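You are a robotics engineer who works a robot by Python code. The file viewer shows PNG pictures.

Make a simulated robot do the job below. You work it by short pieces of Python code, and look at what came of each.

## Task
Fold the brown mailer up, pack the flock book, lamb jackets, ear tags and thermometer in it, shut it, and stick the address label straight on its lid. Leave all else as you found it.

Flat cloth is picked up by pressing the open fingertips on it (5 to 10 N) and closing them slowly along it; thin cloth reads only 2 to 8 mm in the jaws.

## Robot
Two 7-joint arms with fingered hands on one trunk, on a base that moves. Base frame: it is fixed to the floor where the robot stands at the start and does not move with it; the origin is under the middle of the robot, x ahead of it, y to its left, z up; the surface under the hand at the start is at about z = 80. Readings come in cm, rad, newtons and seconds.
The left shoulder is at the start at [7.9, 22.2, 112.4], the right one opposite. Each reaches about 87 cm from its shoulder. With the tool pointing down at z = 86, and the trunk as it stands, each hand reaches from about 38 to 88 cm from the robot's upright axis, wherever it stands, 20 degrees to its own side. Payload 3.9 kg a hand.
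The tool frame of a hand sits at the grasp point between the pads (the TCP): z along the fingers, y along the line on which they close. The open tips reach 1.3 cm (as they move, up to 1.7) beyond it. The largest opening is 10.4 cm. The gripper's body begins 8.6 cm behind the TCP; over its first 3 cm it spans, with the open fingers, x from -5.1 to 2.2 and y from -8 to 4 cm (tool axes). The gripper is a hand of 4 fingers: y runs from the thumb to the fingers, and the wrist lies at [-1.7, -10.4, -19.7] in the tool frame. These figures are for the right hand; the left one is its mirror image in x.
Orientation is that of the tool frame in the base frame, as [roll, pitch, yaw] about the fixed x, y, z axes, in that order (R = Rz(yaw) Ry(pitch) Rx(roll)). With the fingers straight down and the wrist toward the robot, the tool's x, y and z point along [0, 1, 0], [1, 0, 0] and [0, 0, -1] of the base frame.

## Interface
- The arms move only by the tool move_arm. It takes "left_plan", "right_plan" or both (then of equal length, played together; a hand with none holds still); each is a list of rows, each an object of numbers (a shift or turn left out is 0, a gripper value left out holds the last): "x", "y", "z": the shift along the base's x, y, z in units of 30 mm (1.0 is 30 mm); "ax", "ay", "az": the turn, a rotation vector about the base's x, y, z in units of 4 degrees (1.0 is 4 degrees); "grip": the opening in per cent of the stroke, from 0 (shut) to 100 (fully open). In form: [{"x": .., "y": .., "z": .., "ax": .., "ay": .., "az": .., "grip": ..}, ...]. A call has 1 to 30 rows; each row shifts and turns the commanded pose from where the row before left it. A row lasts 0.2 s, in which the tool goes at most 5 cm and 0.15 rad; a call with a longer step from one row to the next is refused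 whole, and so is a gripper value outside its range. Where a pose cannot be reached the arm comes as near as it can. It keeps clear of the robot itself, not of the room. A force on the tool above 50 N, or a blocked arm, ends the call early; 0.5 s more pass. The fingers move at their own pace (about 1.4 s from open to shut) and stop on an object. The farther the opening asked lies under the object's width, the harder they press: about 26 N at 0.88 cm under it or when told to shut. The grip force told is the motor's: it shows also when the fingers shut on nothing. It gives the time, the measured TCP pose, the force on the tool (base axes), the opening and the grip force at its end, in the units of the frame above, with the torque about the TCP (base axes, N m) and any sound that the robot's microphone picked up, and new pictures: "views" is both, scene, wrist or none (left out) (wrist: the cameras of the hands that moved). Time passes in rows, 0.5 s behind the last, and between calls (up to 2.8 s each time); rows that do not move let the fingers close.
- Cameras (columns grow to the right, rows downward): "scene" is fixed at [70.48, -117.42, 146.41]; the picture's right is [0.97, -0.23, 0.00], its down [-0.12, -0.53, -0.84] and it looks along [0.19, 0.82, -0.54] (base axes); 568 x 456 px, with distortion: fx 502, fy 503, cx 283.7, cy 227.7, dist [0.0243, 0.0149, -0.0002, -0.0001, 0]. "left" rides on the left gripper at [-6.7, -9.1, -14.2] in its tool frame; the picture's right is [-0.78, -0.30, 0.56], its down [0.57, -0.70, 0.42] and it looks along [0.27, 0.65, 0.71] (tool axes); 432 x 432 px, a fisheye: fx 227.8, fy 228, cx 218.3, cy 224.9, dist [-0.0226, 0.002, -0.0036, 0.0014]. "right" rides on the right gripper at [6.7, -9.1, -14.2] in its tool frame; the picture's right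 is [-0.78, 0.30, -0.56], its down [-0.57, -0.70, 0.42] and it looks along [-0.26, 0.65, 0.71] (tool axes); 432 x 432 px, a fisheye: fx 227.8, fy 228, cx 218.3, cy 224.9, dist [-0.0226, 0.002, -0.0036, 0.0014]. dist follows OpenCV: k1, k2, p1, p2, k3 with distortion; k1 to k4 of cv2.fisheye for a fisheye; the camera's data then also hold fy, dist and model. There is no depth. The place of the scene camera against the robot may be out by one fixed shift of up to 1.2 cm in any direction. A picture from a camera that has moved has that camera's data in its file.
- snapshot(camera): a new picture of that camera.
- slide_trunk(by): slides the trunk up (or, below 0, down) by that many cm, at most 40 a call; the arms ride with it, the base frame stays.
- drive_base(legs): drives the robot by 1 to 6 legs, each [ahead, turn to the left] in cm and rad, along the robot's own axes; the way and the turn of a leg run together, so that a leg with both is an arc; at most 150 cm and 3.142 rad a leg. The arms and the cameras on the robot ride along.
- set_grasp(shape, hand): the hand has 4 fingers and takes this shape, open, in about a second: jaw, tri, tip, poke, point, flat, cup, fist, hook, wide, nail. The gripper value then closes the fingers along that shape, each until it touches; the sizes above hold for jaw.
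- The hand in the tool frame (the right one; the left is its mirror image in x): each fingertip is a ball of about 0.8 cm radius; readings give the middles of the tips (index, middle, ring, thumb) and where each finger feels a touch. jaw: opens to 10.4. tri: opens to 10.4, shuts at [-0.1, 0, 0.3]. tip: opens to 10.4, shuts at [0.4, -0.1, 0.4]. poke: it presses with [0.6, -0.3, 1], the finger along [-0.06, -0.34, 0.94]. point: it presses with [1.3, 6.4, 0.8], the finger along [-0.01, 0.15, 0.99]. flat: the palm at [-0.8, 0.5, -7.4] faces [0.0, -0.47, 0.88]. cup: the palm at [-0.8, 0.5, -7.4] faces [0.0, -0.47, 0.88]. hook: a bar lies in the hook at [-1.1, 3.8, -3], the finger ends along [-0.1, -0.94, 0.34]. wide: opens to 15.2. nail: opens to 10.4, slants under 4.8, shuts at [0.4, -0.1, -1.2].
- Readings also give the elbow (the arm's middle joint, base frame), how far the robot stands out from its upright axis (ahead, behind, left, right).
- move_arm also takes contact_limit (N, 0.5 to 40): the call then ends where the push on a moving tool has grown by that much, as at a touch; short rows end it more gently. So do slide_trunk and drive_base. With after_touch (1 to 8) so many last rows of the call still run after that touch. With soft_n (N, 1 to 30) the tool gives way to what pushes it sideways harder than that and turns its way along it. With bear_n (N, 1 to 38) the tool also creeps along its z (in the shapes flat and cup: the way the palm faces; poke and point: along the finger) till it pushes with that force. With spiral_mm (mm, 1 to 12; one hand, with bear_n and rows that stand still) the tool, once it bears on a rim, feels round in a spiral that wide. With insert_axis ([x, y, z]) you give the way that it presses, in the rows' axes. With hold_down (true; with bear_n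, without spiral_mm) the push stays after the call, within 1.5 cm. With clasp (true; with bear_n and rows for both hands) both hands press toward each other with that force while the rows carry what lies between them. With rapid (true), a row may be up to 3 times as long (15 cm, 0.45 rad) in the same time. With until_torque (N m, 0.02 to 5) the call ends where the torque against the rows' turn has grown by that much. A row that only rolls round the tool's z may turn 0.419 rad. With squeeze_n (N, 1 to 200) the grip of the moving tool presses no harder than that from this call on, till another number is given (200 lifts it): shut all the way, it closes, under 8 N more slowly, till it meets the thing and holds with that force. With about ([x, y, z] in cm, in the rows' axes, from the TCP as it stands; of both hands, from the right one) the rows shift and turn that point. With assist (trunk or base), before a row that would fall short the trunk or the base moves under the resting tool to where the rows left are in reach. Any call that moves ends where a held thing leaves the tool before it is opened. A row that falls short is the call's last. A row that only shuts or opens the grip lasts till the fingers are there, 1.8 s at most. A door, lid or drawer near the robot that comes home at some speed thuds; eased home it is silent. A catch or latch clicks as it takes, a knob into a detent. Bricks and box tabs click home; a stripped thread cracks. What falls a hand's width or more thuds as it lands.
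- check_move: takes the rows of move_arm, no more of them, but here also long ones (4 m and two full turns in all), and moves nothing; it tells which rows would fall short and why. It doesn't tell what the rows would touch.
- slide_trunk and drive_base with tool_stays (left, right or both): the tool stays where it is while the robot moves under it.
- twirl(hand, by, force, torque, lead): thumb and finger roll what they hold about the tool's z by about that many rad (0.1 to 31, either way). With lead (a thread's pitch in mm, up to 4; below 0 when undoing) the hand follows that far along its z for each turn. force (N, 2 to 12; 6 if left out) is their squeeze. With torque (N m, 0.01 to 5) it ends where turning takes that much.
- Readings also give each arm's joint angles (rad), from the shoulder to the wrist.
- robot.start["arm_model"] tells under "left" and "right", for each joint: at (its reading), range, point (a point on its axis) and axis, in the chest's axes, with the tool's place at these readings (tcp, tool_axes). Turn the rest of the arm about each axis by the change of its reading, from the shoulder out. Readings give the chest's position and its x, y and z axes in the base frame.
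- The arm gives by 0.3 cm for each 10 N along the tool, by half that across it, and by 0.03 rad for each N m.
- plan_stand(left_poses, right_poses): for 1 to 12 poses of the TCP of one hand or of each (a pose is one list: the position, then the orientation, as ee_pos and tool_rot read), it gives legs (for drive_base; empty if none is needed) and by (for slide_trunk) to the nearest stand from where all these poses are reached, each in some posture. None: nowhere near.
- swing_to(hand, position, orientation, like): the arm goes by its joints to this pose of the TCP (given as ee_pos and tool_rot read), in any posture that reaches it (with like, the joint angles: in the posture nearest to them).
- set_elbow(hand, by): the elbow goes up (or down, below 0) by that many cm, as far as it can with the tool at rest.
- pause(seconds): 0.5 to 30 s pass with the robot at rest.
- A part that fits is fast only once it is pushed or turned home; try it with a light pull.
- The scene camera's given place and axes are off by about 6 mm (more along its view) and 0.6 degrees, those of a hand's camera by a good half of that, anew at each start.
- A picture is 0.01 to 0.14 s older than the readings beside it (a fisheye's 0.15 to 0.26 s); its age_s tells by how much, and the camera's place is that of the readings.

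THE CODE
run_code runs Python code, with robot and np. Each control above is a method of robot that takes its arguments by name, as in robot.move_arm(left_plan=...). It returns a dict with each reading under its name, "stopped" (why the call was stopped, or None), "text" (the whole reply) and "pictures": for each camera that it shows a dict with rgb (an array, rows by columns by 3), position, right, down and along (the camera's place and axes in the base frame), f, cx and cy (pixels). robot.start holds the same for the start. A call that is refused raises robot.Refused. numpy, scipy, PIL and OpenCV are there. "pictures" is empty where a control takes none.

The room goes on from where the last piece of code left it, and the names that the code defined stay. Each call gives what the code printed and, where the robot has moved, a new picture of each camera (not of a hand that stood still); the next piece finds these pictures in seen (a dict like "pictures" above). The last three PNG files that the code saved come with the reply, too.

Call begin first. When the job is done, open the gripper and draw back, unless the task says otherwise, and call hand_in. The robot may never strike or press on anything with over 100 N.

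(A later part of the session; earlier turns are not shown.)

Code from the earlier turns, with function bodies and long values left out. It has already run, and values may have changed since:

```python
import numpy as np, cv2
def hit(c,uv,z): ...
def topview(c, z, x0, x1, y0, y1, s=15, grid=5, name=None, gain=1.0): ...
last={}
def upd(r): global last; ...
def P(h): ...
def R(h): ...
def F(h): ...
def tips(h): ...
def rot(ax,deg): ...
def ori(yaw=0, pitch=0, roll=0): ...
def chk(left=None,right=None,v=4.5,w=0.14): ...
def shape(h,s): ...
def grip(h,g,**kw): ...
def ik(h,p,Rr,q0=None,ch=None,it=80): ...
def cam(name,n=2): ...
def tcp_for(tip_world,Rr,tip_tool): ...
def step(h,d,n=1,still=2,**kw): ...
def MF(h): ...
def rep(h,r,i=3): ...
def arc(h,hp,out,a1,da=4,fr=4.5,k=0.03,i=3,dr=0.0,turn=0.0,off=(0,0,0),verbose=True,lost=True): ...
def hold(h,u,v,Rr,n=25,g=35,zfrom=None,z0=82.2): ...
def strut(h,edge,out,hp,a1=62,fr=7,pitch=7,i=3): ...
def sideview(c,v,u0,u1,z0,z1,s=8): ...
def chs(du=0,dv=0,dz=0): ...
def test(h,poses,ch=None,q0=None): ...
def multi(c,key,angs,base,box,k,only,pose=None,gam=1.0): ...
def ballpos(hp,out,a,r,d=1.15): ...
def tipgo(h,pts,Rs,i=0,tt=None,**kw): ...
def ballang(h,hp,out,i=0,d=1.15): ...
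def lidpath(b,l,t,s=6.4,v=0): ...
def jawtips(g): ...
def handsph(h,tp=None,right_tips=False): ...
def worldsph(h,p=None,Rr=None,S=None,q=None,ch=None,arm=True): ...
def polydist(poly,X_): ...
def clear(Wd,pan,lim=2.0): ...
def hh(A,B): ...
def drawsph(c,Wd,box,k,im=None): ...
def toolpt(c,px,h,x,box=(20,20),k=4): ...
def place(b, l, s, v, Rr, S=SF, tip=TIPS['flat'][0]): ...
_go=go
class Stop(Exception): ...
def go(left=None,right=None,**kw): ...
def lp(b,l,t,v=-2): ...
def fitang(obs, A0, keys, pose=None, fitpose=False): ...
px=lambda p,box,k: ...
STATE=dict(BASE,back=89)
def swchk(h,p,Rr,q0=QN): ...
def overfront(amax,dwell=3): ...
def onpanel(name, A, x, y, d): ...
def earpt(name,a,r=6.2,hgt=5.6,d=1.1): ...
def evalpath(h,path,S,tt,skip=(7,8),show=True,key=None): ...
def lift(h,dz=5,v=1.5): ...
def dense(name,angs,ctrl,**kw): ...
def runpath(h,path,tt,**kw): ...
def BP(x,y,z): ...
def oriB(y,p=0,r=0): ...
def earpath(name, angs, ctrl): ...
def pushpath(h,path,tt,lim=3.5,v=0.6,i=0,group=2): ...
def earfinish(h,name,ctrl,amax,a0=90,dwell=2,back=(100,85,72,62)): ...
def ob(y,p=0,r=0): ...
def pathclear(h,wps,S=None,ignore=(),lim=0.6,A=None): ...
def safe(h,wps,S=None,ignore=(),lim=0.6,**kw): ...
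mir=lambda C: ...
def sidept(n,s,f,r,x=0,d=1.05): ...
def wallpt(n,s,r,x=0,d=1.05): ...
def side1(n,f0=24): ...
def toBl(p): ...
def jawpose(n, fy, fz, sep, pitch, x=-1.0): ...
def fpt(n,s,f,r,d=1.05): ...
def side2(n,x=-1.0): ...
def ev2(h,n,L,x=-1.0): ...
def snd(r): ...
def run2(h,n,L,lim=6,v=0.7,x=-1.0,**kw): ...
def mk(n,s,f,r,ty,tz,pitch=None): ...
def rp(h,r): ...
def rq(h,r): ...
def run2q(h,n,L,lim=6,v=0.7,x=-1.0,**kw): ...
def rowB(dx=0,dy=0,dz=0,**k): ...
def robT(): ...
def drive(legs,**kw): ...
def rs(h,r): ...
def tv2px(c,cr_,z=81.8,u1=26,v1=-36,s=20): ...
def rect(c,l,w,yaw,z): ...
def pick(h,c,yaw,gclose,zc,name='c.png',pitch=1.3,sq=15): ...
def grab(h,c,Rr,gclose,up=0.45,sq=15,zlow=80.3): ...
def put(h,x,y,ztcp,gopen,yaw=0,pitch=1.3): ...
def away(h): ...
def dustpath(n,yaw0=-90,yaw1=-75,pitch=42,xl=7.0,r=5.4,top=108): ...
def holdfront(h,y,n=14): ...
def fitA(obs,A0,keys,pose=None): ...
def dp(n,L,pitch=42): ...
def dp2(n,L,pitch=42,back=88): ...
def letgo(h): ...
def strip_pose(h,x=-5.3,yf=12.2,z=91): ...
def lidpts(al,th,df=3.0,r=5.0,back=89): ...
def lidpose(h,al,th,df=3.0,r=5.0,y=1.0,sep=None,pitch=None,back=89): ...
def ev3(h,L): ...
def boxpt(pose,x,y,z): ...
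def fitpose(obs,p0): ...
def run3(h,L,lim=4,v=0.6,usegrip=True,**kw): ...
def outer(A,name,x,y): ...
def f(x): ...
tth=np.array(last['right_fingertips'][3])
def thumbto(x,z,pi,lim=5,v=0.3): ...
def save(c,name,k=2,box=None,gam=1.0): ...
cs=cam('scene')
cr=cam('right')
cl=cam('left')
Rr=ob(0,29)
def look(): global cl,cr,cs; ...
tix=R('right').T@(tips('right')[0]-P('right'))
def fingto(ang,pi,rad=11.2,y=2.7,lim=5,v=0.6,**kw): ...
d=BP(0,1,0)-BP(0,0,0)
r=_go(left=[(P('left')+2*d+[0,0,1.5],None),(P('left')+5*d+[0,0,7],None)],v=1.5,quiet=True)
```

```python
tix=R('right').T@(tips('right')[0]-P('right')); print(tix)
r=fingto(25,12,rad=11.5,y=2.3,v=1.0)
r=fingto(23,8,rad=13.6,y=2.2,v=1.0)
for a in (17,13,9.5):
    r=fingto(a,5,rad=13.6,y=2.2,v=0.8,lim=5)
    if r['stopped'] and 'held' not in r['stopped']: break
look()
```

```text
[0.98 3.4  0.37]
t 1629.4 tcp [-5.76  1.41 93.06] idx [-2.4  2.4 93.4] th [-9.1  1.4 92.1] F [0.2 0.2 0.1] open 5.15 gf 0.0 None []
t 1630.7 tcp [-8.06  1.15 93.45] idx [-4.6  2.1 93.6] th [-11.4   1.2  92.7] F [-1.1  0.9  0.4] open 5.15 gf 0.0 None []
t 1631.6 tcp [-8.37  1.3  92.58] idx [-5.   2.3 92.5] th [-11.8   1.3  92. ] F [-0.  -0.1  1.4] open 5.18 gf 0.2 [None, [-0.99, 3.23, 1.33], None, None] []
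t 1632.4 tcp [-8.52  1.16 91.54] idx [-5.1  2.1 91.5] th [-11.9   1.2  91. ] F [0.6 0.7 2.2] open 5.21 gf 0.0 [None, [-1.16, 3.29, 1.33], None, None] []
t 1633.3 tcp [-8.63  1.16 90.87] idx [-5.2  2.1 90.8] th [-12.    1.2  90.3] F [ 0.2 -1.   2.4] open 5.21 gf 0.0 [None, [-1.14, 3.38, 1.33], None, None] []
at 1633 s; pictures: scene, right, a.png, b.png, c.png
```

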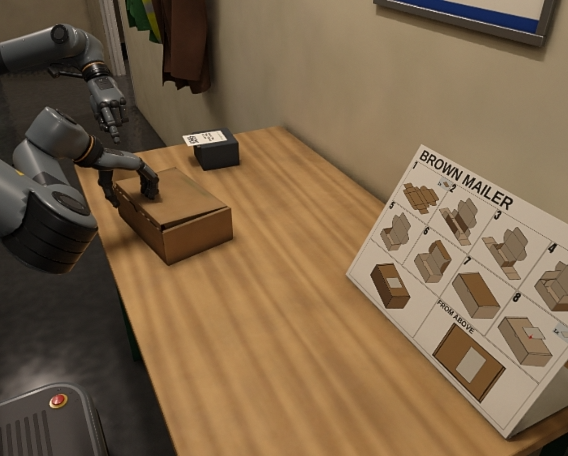

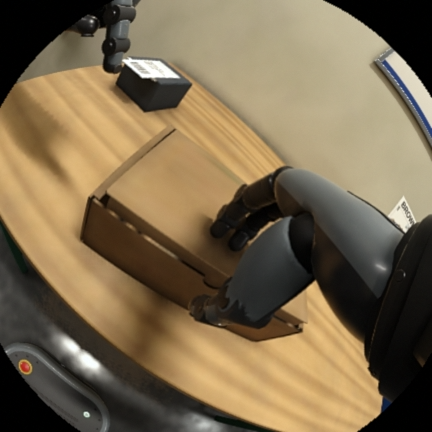

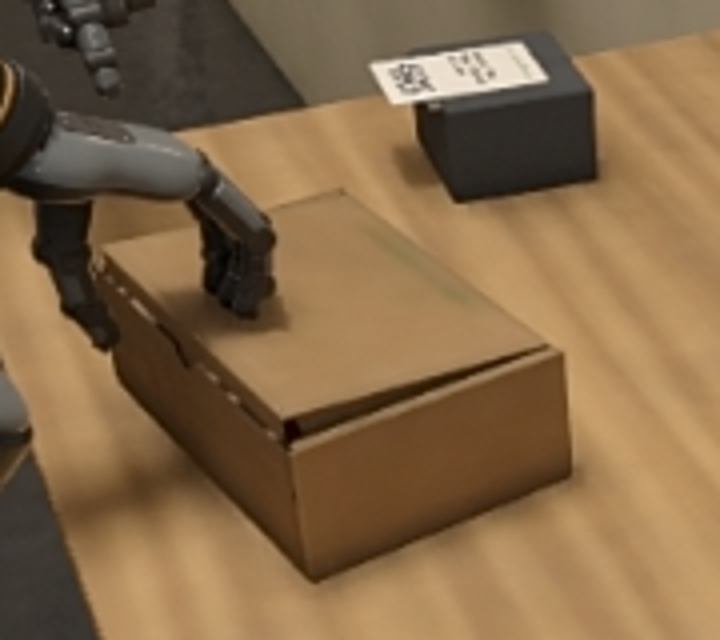

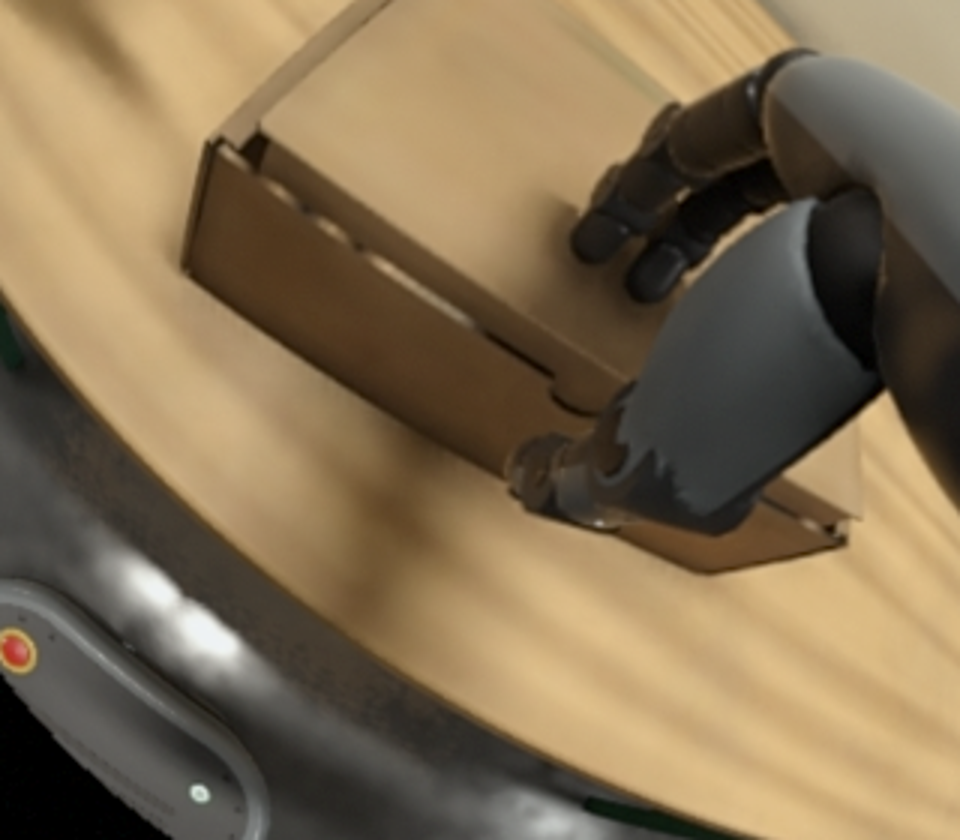

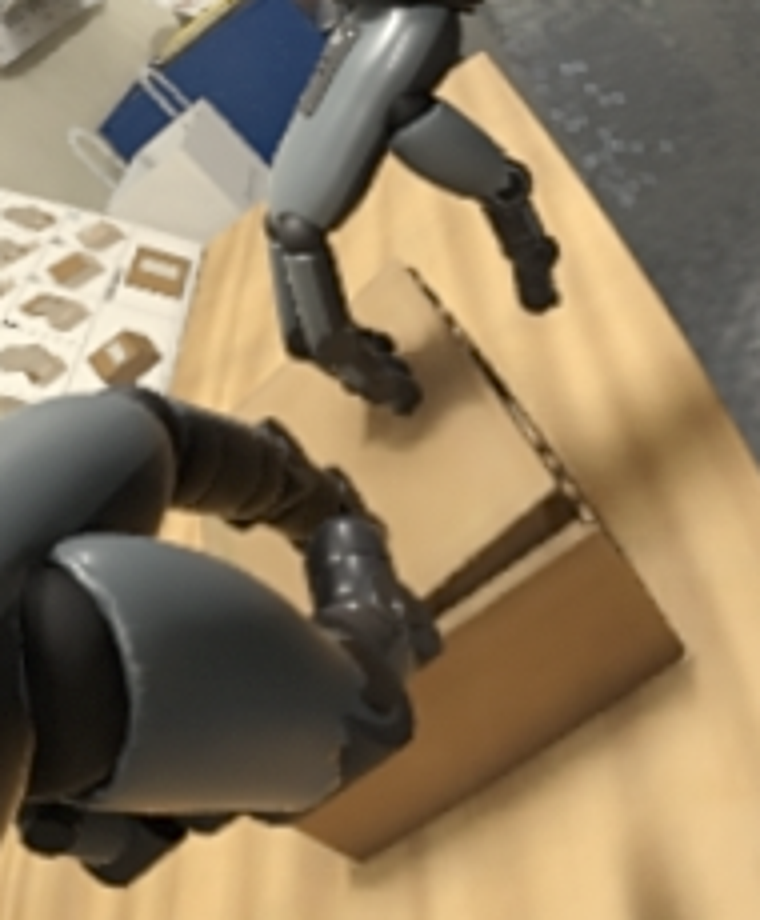

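```python
r=_go(right=[(P('right')+(BP(-0.15,0,0)-BP(0,0,0))+[0,0,-2.3],None)],v=0.5,contact_limit=5,quiet=True); rq('right',r); print(r['stopped'])
print([toBl(t).round(2) for t in tips('right')])
look()
```

```text
t 1634.9 tcp [-8.77  1.2  89.16] idx [-5.4  2.2 89.1] th [-12.2   1.2  88.6] F [ 0.5 -0.   2. ] open 5.16 gf 0.0 [None, [-1.09, 3.25, 1.35], None, None] ["stopped in row 5 (right hand): the force on the tool changed by as much as was asked; the commanded pose now lies on the row's line, as far along as the tool got"]
stopped in row 5 (right hand): the force on the tool changed by as much as was asked; the commanded pose now lies on the row's line, as far along as the tool got
[array([-5.35,  2.18, 89.09]), array([-5.35,  0.09, 89.11]), array([-5.42, -2.02, 89.48]), array([-12.17,   1.22,  88.6 ])]
at 1635 s; pictures: scene, right, a.png, b.png, c.png
```

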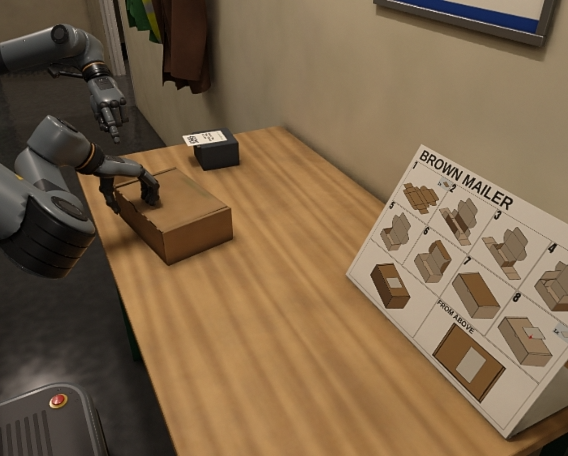

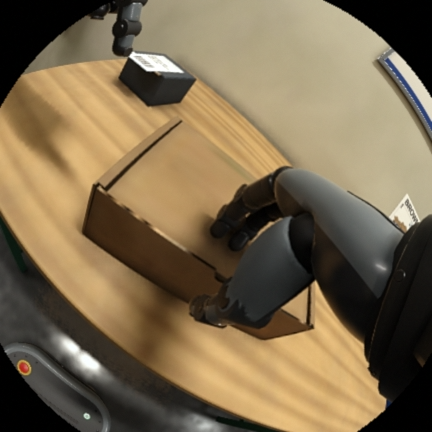

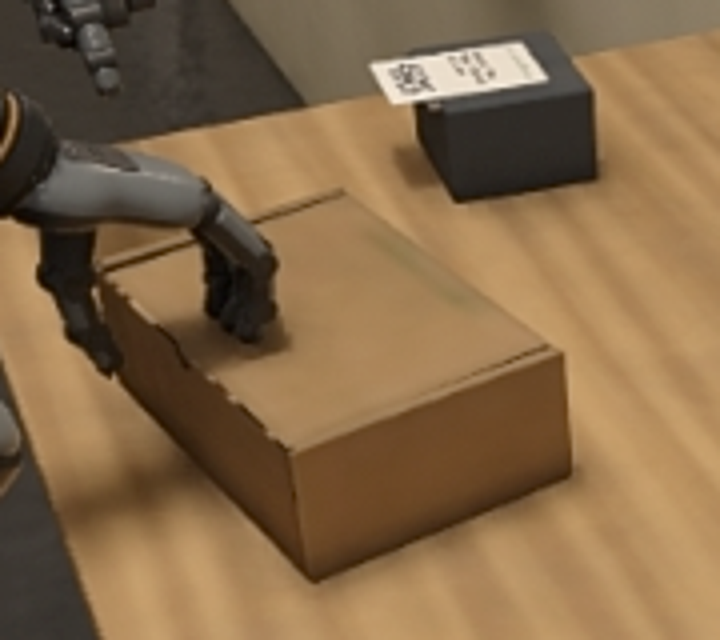

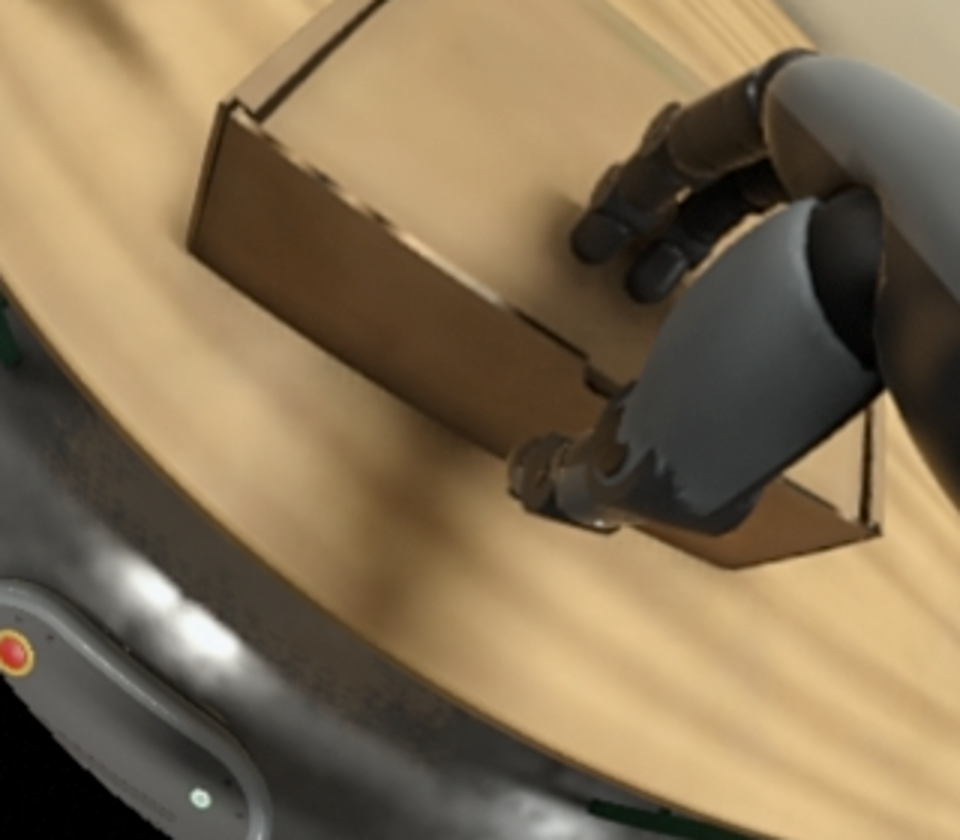

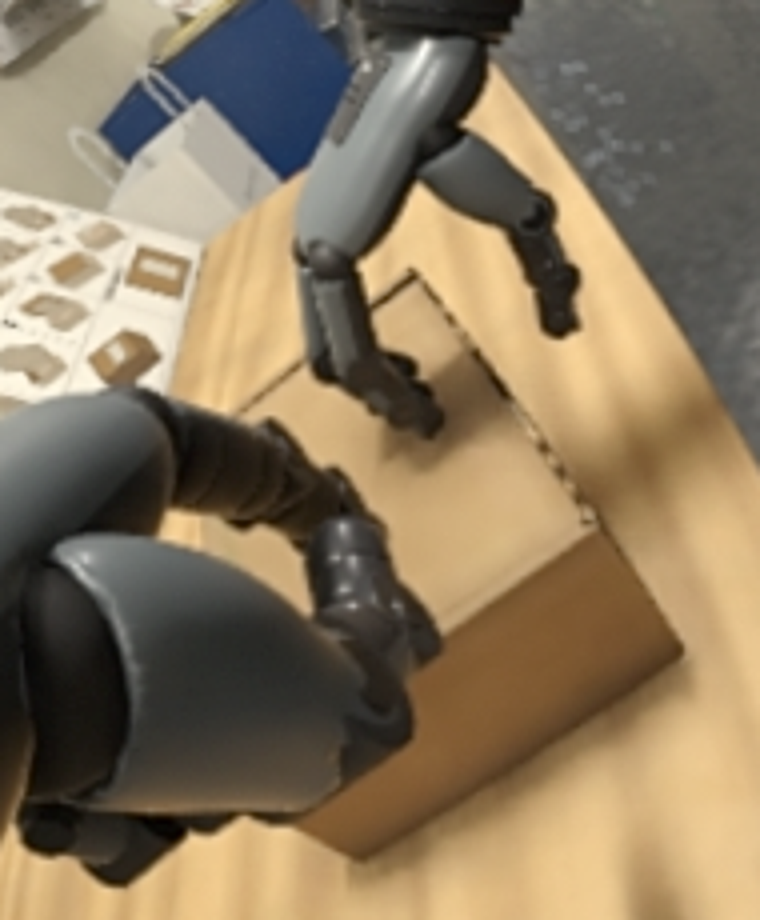

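```python
r=upd(robot.move_arm(right_plan=[{}]*8,bear_n=5,hold_down=True)); rq('right',r)
r=upd(robot.pause(seconds=30)); rq('right',r)
import inspect
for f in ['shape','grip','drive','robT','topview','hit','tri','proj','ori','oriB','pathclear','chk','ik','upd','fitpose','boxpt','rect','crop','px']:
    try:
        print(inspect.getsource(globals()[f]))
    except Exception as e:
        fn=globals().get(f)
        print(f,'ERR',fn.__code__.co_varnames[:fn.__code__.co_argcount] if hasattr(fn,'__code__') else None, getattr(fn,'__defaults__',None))
print(robot.start['text'][:3000])
```

```text
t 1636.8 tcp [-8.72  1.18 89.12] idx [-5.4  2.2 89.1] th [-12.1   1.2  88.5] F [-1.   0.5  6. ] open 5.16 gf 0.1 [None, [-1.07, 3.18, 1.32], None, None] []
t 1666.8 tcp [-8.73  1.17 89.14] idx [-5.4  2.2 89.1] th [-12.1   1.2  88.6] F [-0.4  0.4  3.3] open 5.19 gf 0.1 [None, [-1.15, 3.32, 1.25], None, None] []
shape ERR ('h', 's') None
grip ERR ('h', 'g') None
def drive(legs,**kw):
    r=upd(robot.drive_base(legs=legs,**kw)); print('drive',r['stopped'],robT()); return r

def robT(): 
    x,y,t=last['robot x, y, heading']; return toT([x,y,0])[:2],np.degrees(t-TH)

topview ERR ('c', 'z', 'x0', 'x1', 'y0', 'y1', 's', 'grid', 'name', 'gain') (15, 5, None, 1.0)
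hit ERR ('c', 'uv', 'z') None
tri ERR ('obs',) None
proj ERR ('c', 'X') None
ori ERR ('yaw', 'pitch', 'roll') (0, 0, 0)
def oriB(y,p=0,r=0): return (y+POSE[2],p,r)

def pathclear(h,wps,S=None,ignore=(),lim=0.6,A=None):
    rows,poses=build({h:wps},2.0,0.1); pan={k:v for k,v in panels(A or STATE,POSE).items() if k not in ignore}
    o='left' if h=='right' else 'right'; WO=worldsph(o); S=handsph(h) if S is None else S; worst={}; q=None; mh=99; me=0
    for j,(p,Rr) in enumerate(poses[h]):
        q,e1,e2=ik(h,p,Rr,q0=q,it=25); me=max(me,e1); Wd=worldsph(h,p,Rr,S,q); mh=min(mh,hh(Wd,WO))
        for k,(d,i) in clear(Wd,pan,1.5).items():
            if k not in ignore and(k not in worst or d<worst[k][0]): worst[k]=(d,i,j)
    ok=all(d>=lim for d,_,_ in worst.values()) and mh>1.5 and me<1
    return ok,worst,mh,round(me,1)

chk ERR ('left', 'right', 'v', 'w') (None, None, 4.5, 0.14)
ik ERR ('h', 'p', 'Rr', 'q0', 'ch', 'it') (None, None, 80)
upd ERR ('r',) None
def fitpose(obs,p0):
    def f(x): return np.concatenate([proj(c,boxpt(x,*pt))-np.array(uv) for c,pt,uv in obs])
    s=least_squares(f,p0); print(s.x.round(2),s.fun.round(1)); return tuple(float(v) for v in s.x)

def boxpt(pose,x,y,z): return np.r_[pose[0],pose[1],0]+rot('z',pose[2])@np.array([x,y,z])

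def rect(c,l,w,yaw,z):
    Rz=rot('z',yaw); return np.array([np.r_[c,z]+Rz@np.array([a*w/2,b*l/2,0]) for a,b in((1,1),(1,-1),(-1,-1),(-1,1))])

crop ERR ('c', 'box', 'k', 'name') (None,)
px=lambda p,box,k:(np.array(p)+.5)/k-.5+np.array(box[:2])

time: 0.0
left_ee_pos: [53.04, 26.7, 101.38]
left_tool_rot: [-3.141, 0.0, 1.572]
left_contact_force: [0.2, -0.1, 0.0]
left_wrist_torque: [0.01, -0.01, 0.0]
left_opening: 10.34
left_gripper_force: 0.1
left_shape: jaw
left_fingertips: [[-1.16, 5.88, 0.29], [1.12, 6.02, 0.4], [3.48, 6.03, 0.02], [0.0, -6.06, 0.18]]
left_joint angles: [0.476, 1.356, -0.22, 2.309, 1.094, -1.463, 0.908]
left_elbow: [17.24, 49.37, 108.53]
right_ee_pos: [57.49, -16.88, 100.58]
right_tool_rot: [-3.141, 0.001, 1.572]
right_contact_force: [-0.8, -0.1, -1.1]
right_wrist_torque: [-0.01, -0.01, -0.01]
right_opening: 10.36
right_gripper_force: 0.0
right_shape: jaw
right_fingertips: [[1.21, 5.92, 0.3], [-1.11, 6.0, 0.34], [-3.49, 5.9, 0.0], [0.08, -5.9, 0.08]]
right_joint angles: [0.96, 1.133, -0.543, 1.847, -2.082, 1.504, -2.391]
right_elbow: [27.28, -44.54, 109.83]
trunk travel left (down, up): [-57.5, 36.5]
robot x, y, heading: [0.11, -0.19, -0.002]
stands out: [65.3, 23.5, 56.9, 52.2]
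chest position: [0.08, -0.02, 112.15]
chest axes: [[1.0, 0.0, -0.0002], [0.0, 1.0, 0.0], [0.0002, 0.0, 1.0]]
at 1667 s; pictures: scene
```

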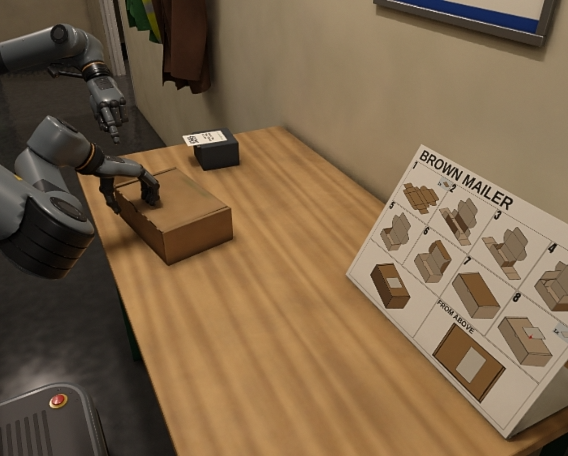

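```python
STATE.update(back=90,lid=90,tuck=90,dL=90,dR=90)
print(P('left'),last['left_joint angles'])
w=[(P('left')+[2,3,5],ob(-70,6)),(np.array([6,36,102.]),ori(-25,5)),(np.array([12,39,98.]),ori(0,0))]
print(pathclear('left',w))
print(chk(left=w))
```

```text
[-9.98 23.62 96.  ] [0.066, 1.033, -0.087, 2.14, 1.674, -1.306, -0.838]
(np.True_, {}, 14.0, np.float64(0.0))
every row is in reach
left fingertips at the last pose, as now bent (base frame): [[80.5, 26.4, 98.1], [73.2, 27.2, 103.7], [72.5, 28.9, 104.2], [77.5, 25.1, 100.7]]
at 1667 s; pictures: scene
```

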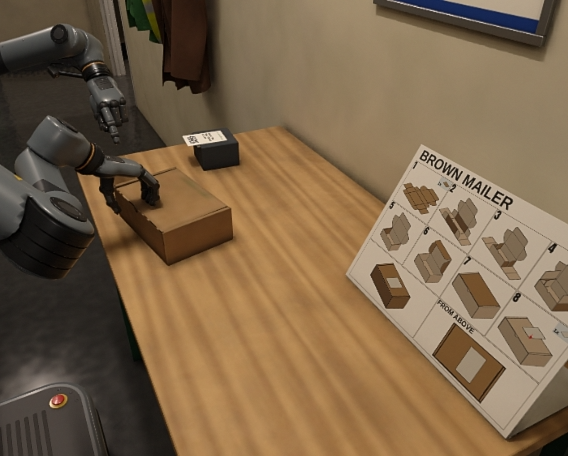

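```python
r=safe('left',w); rs('left',r)
cl=cam('left'); save(cl,'a.png',2.2)
tv=topview(cl,87.3,5,30,20,45,30,name='b.png')
```

```text
t 1669.8 [12.15 39.   98.02] F [0.  0.1 0.6] open 9.59 gf 0.1 None []
at 1670 s; pictures: scene, left, a.png, b.png
```

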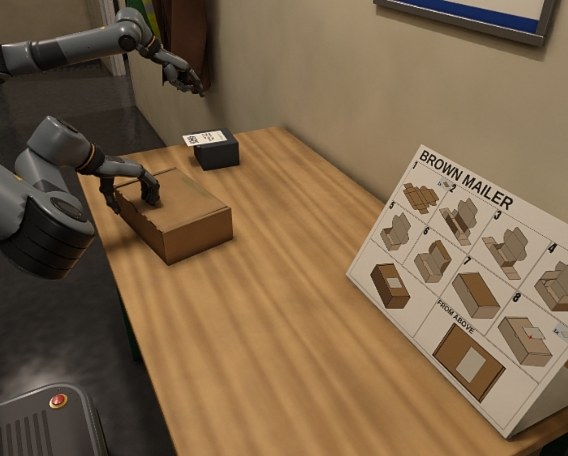

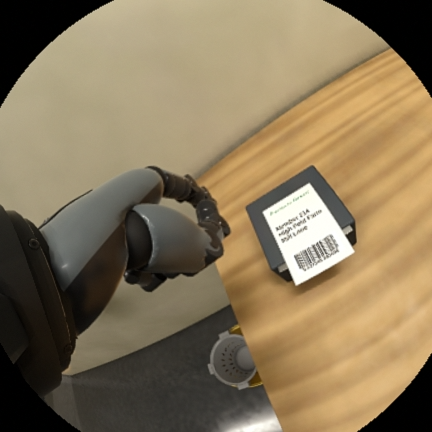

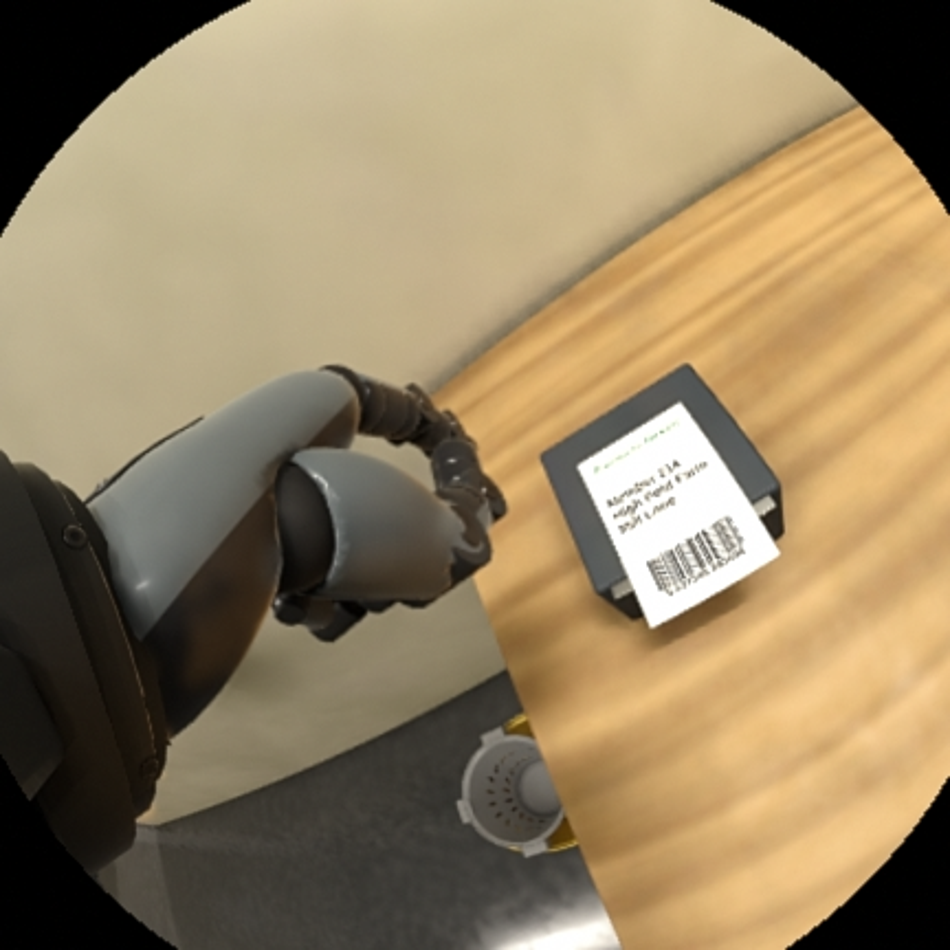

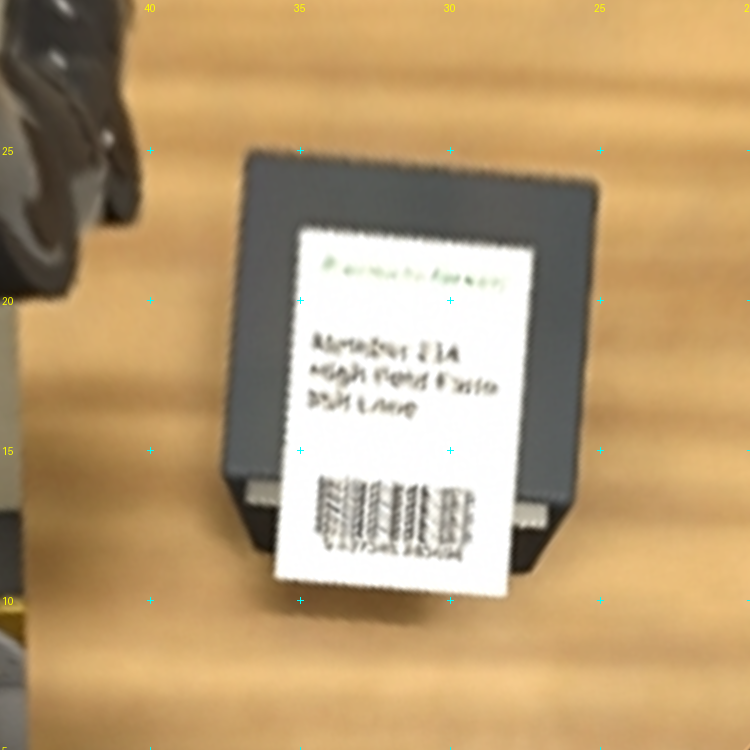

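```python
am=robot.start['arm_model']['left']
for j in am['joints'] if 'joints' in am else am: print(j)
print(last['left_joint angles'])
print(ori(0,90,180).round(2)); print(ori(0,0,0).round(2))
import cv2
def label_corners(c,show=None,thr=None,roi=None):
    im=np.asarray(c['rgb']).astype(np.float32); k=4
    b=cv2.resize(im[:,:,2],None,fx=k,fy=k,interpolation=cv2.INTER_CUBIC)
    if roi is not None:
        m0=np.zeros_like(b); m0[roi[1]*k:roi[3]*k,roi[0]*k:roi[2]*k]=1; b=b*m0
    m=(b>(thr or 190)).astype(np.uint8)
    cn,_=cv2.findContours(m,cv2.RETR_EXTERNAL,cv2.CHAIN_APPROX_NONE)
    cn=max(cn,key=cv2.contourArea)[:,0,:]
    return (cn+.5)/k-.5
LC1=cl; e=label_corners(cl,roi=(240,150,380,310))
for z in (86.5,87.3,88):
    W=np.array([hit(cl,p,z) for p in e[::3]])
    print(z,cv2.minAreaRect(W[:,:2].astype(np.float32)))
```

```text
at
range
point
axis
slides
tcp
tool_axes
[0.543, 0.93, -0.377, 1.566, 0.82, -1.161, 0.379]
[[-0.  0. -1.]
 [-1.  0.  0.]
 [ 0.  1.  0.]]
[[ 0.  1.  0.]
 [ 1.  0.  0.]
 [ 0.  0. -1.]]
Traceback (most recent call last):
  File "code197", line 18, in <module>
    print(z,cv2.minAreaRect(W[:,:2].astype(np.float32)))
            ~~~~~~~~~~~~~~~^^^^^^^^^^^^^^^^^^^^^^^^^^^^
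cv2.error: OpenCV(4.12.0) /io/opencv/modules/imgproc/src/convhull.cpp:143: error: (-215:Assertion failed) total >= 0 && (depth == CV_32F || depth == CV_32S) in function 'convexHull'
at 1670 s; pictures: none, as the robot has not moved
```

```python
print(am['range'],am['at'])
print(np.array(hit(cl,e[0],87.3)), e.shape)
def labfit(c,e,z):
    W=np.array([np.ravel(hit(c,p,z))[:2] for p in e[::3]]); return cv2.minAreaRect(np.ascontiguousarray(W,dtype=np.float32))
for z in (86.5,87.3,88): print(z,labfit(cl,e,z))
def up(yaw,tilt=0,roll=0): return ori(yaw,90-tilt,0)@rot('z',180+roll)
print(up(0,10).round(2))
q0=np.array(last['left_joint angles'])
for nm,p,Rr in (('printer',[11.5,32,87.3],up(-4,0)),('box',BP(-5,-1.5,92),up(10.9,15))):
    for dq in (-3.1,3.1):
        q=q0.copy(); q[6]+=dq*0.8
        print(nm,dq,[np.round(v,2) for v in ik('left',np.array(p),Rr,q0=q)])
```

```text
[[-1.15192, 2.96706], [-0.40143, 2.56563], [-2.56563, 2.56563], [0.03491, 2.51327], [-2.86234, 2.86234], [-2.00713, 2.00713], [-3.00197, 3.00197]] [0.47717, 1.35577, -0.22009, 2.3089, 1.09467, -1.46311, 0.9067]
[[21.62 27.4  87.3 ]] (985, 2)
86.5 ((16.669673919677734, 31.500335693359375), (8.035148620605469, 12.075769424438477), 85.70233154296875)
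87.3 ((16.228727340698242, 31.51958656311035), (7.784674644470215, 11.699337005615234), 85.70233154296875)
88 ((15.842899322509766, 31.536434173583984), (7.5655083656311035, 11.369955062866211), 85.70231628417969)
[[ 0.   -0.17  0.98]
 [-1.   -0.    0.  ]
 [ 0.   -0.98 -0.17]]
printer -3.1 [array([ 0.48,  1.09, -1.12,  1.61, -0.14, -0.47, -1.6 ]), np.float64(0.0), np.float64(0.0)]
printer 3.1 [array([ 0.21, -0.27,  0.36,  1.64,  0.1 , -0.89,  2.62]), np.float64(0.0), np.float64(0.0)]
box -3.1 [array([ 0.52,  0.27, -1.29,  1.92, -0.11, -1.77, -1.58]), np.float64(0.0), np.float64(0.0)]
box 3.1 [array([-0.9 , -0.38, -0.93,  1.77, -1.24, -0.92,  2.98]), np.float64(12.91), np.float64(57.18)]
at 1670 s; pictures: none, as the robot has not moved
```

```python
from scipy.spatial.transform import Rotation as Rot
shape('left','jaw')
R0=R('left'); ax=np.array([0,np.sin(np.radians(28)),np.cos(np.radians(28))])
for sg in (1,-1):
    q=np.array(last['left_joint angles'])
    Rr=R0@Rot.from_rotvec(sg*ax*np.radians(45)).as_matrix()
    print(sg,np.round(ik('left',P('left'),Rr,q0=q)[0],2))
```

```text
1 [ 0.69  1.11 -0.65  1.57  1.11 -1.02 -0.34]
-1 [ 0.53  1.02 -0.47  1.62  0.77 -1.18  1.27]
at 1671 s; pictures: scene, left
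```

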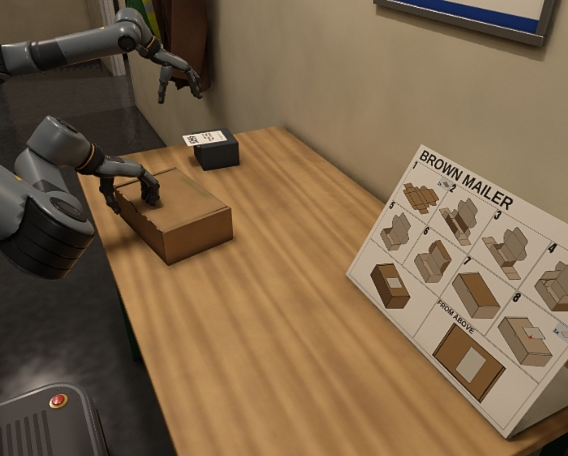

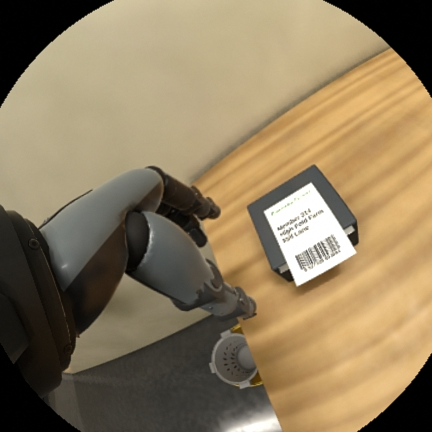

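```python
p0=P('left'); p1=np.array([6,32,100.])
w=[]
for k,f in enumerate((0.25,0.5,0.75,1.0)):
    Rr=ori(-4*f,18*f)@Rot.from_rotvec(ax*np.radians(180*f)).as_matrix()
    w.append((p0+(p1-p0)*f+[0,0,2*np.sin(np.pi*f)],Rr))
print(w[-1][1].round(2), up(-4,16).round(2))
print(pathclear('left',w)); print(chk(left=w))
r=safe('left',w); rs('left',r); print(last['left_joint angles'],last['left_elbow'])
cl=cam('left'); save(cl,'a.png',2.2)
```

```text
[[-0.07 -0.27  0.96]
 [-1.    0.02 -0.07]
 [-0.   -0.96 -0.28]] [[-0.07 -0.27  0.96]
 [-1.    0.02 -0.07]
 [ 0.   -0.96 -0.28]]
(np.True_, {}, 24.4, np.float64(0.0))
every row is in reach
left fingertips at the last pose, as now bent (base frame): [[68.3, 19.0, 94.4], [68.7, 16.8, 94.2], [68.8, 14.3, 94.4], [71.5, 18.5, 105.8]]
t 1679.4 [  5.92  32.05 100.26] F [ 0.2 -0.7 -0.6] open 9.6 gf 0.0 None []
[0.517, 1.449, -0.846, 2.164, 0.759, -0.895, -2.133] [21.98, 25.52, 121.66]
at 1679 s; pictures: scene, left, a.png
```

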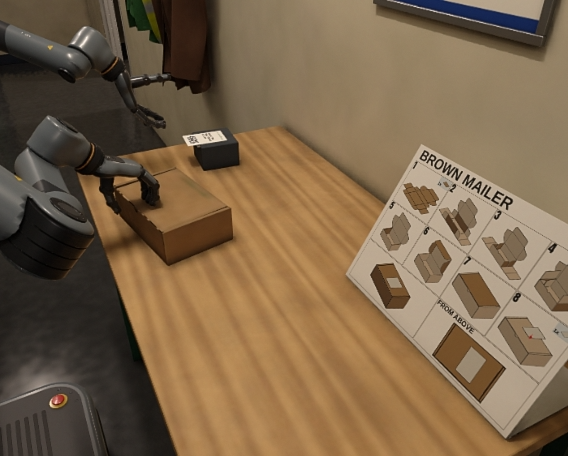

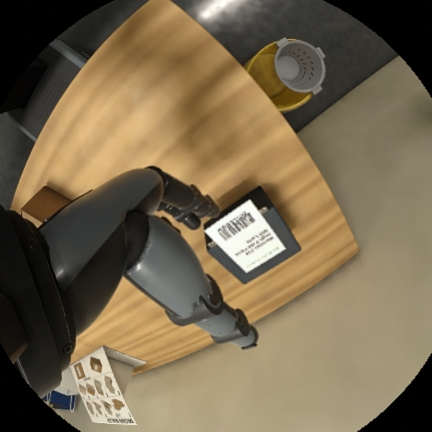

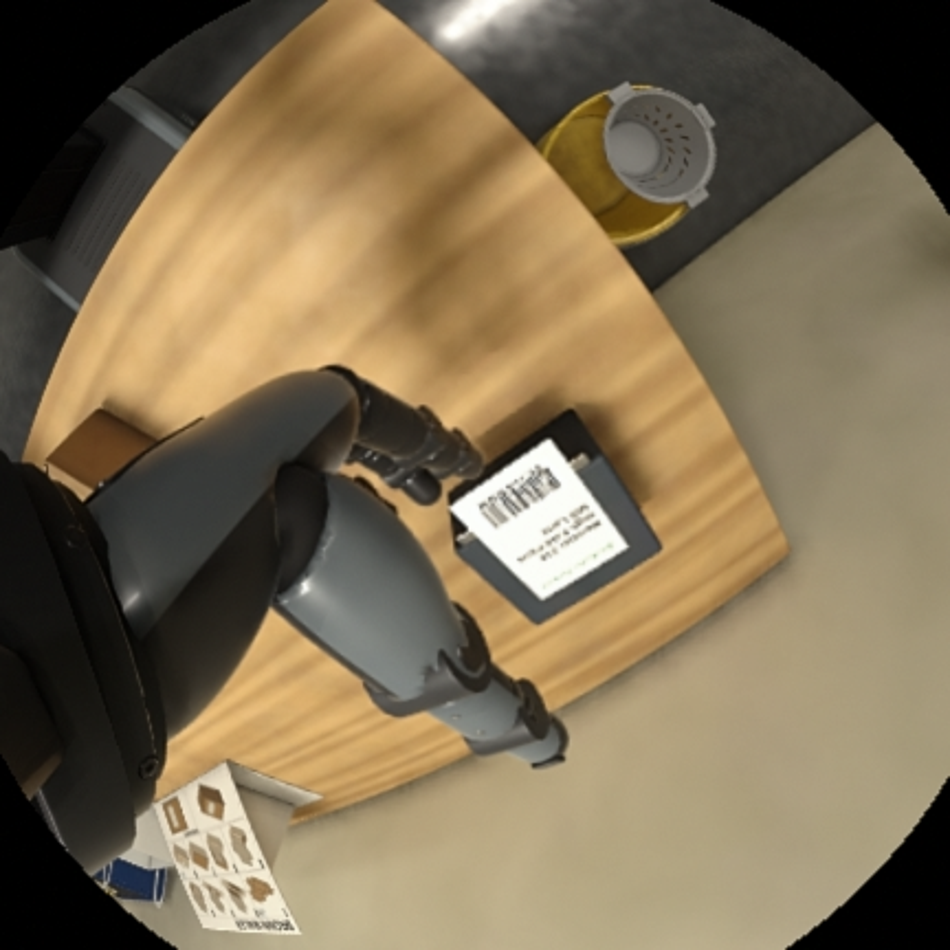

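```python
LC2=cl
grip('left',26.)
r=safe('left',[(np.array([2,29,90.]),up(-4,8))]); rs('left',r); print(last['left_joint angles'],last['left_elbow'],last['left_fingertips'])
robot.pause(seconds=0.5)
cl=cam('left'); LC3=cl; save(cl,'a.png',2.2); cs=cam('scene'); save(cs,'b.png',5,box=(110,80,260,200),gam=0.8)
```

```text
t 1684.7 [ 2.   28.92 89.88] F [-0.2  0.8  0.5] open 2.76 gf 0.1 None []
[0.227, 1.225, -0.922, 2.066, 0.082, -0.764, -1.855] [19.21, 23.22, 113.47] [[-0.84, 2.19, 0.36], [1.12, 2.15, 0.35], [3.1, 2.0, -0.01], [0.05, -2.18, 0.38]]
at 1685 s; pictures: scene, left, a.png, b.png
```

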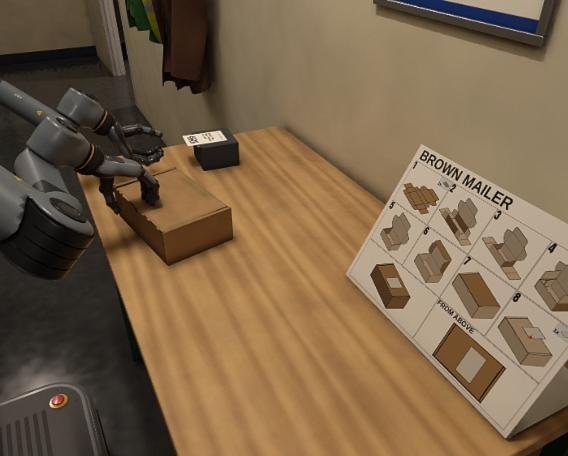

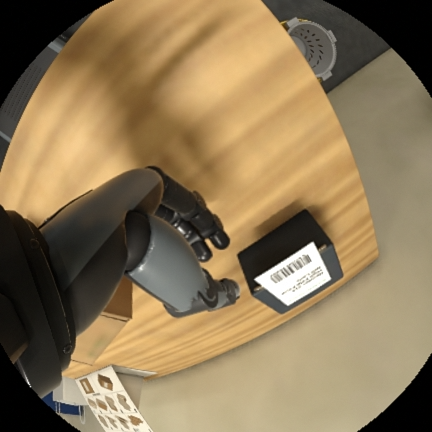

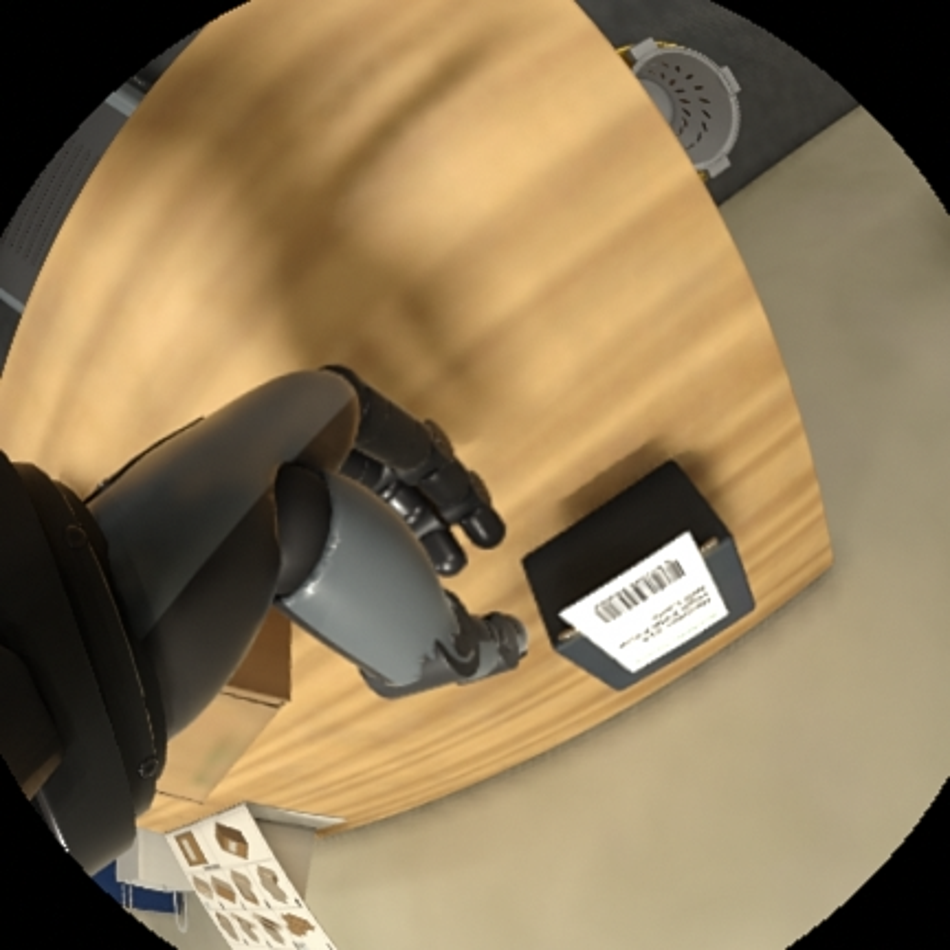

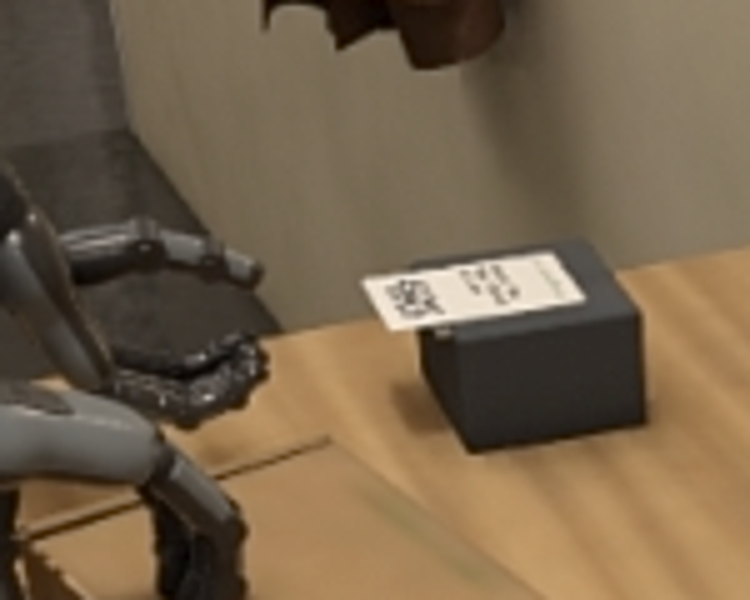

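```python
from scipy.optimize import least_squares
def rays(c,e):
    # unit rays in T frame via hit at two heights
    A=np.array([np.ravel(hit(c,p,80.)) for p in e]); B=np.array([np.ravel(hit(c,p,85.)) for p in e])
    return A,(B-A)/5.0   # point at z: A+(z-80)*D
def labres(x,RA):
    u,v,z,yaw,L,W=x[:6]; out=[]
    Rz=rot('z',yaw)[:2,:2]
    for A,D in RA:
        q=((A+(z-80)*D)[:,:2]-[u,v])@Rz
        d=np.maximum(np.abs(q[:,0])-L/2,np.abs(q[:,1])-W/2); out.append(d)
    return np.concatenate(out)
E=[label_corners(LC1,roi=(240,150,380,310),thr=175),label_corners(LC2,roi=(190,180,310,290),thr=175),label_corners(LC3,roi=(240,225,345,315),thr=175)]
RA=[rays(c,e[::4]) for c,e in zip((LC1,LC2,LC3),E)]
s=least_squares(labres,[16.3,31.5,87.2,-4,11.7,7.8],args=(RA,),loss='soft_l1',f_scale=0.1); print(s.x.round(2),np.std(s.fun))
for idx in ([0,1],[0,2],[1,2]):
    s2=least_squares(labres,s.x,args=([RA[i] for i in idx],),loss='soft_l1',f_scale=0.1); print(idx,s2.x.round(2),np.std(s2.fun))
for ra in RA:
    f=lambda y: labres([y[0],y[1],s.x[2],y[2],y[3],y[4]],[ra])
    print(least_squares(f,[16.3,31.5,-4,11.7,7.8],loss='soft_l1',f_scale=0.1).x.round(2))
LAB=s.x
save(LC3,'a.png',7,box=(230,200,355,325),gam=0.55)
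topview(LC2,LAB[2],5,30,20,45,30,name='b.png');topview(LC3,LAB[2],5,30,20,45,30,name='c.png')
```

```text
[15.8  31.43 88.1  -5.03 11.22  7.55] 0.10815550539099893
[0, 1] [15.43 31.57 88.75 -4.88 10.96  7.33] 0.04550139631128233
[0, 2] [15.75 31.5  88.12 -4.63 11.2   7.48] 0.09362272414971154
[1, 2] [16.11 31.27 87.92 -5.36 11.37  7.66] 0.04078589179148198
[15.77 31.55 -4.48 11.22  7.48]
[15.96 31.36 -5.42 11.31  7.6 ]
[15.75 31.3  -5.45 11.2   7.55]
at 1685 s; pictures: a.png, b.png, c.png
```

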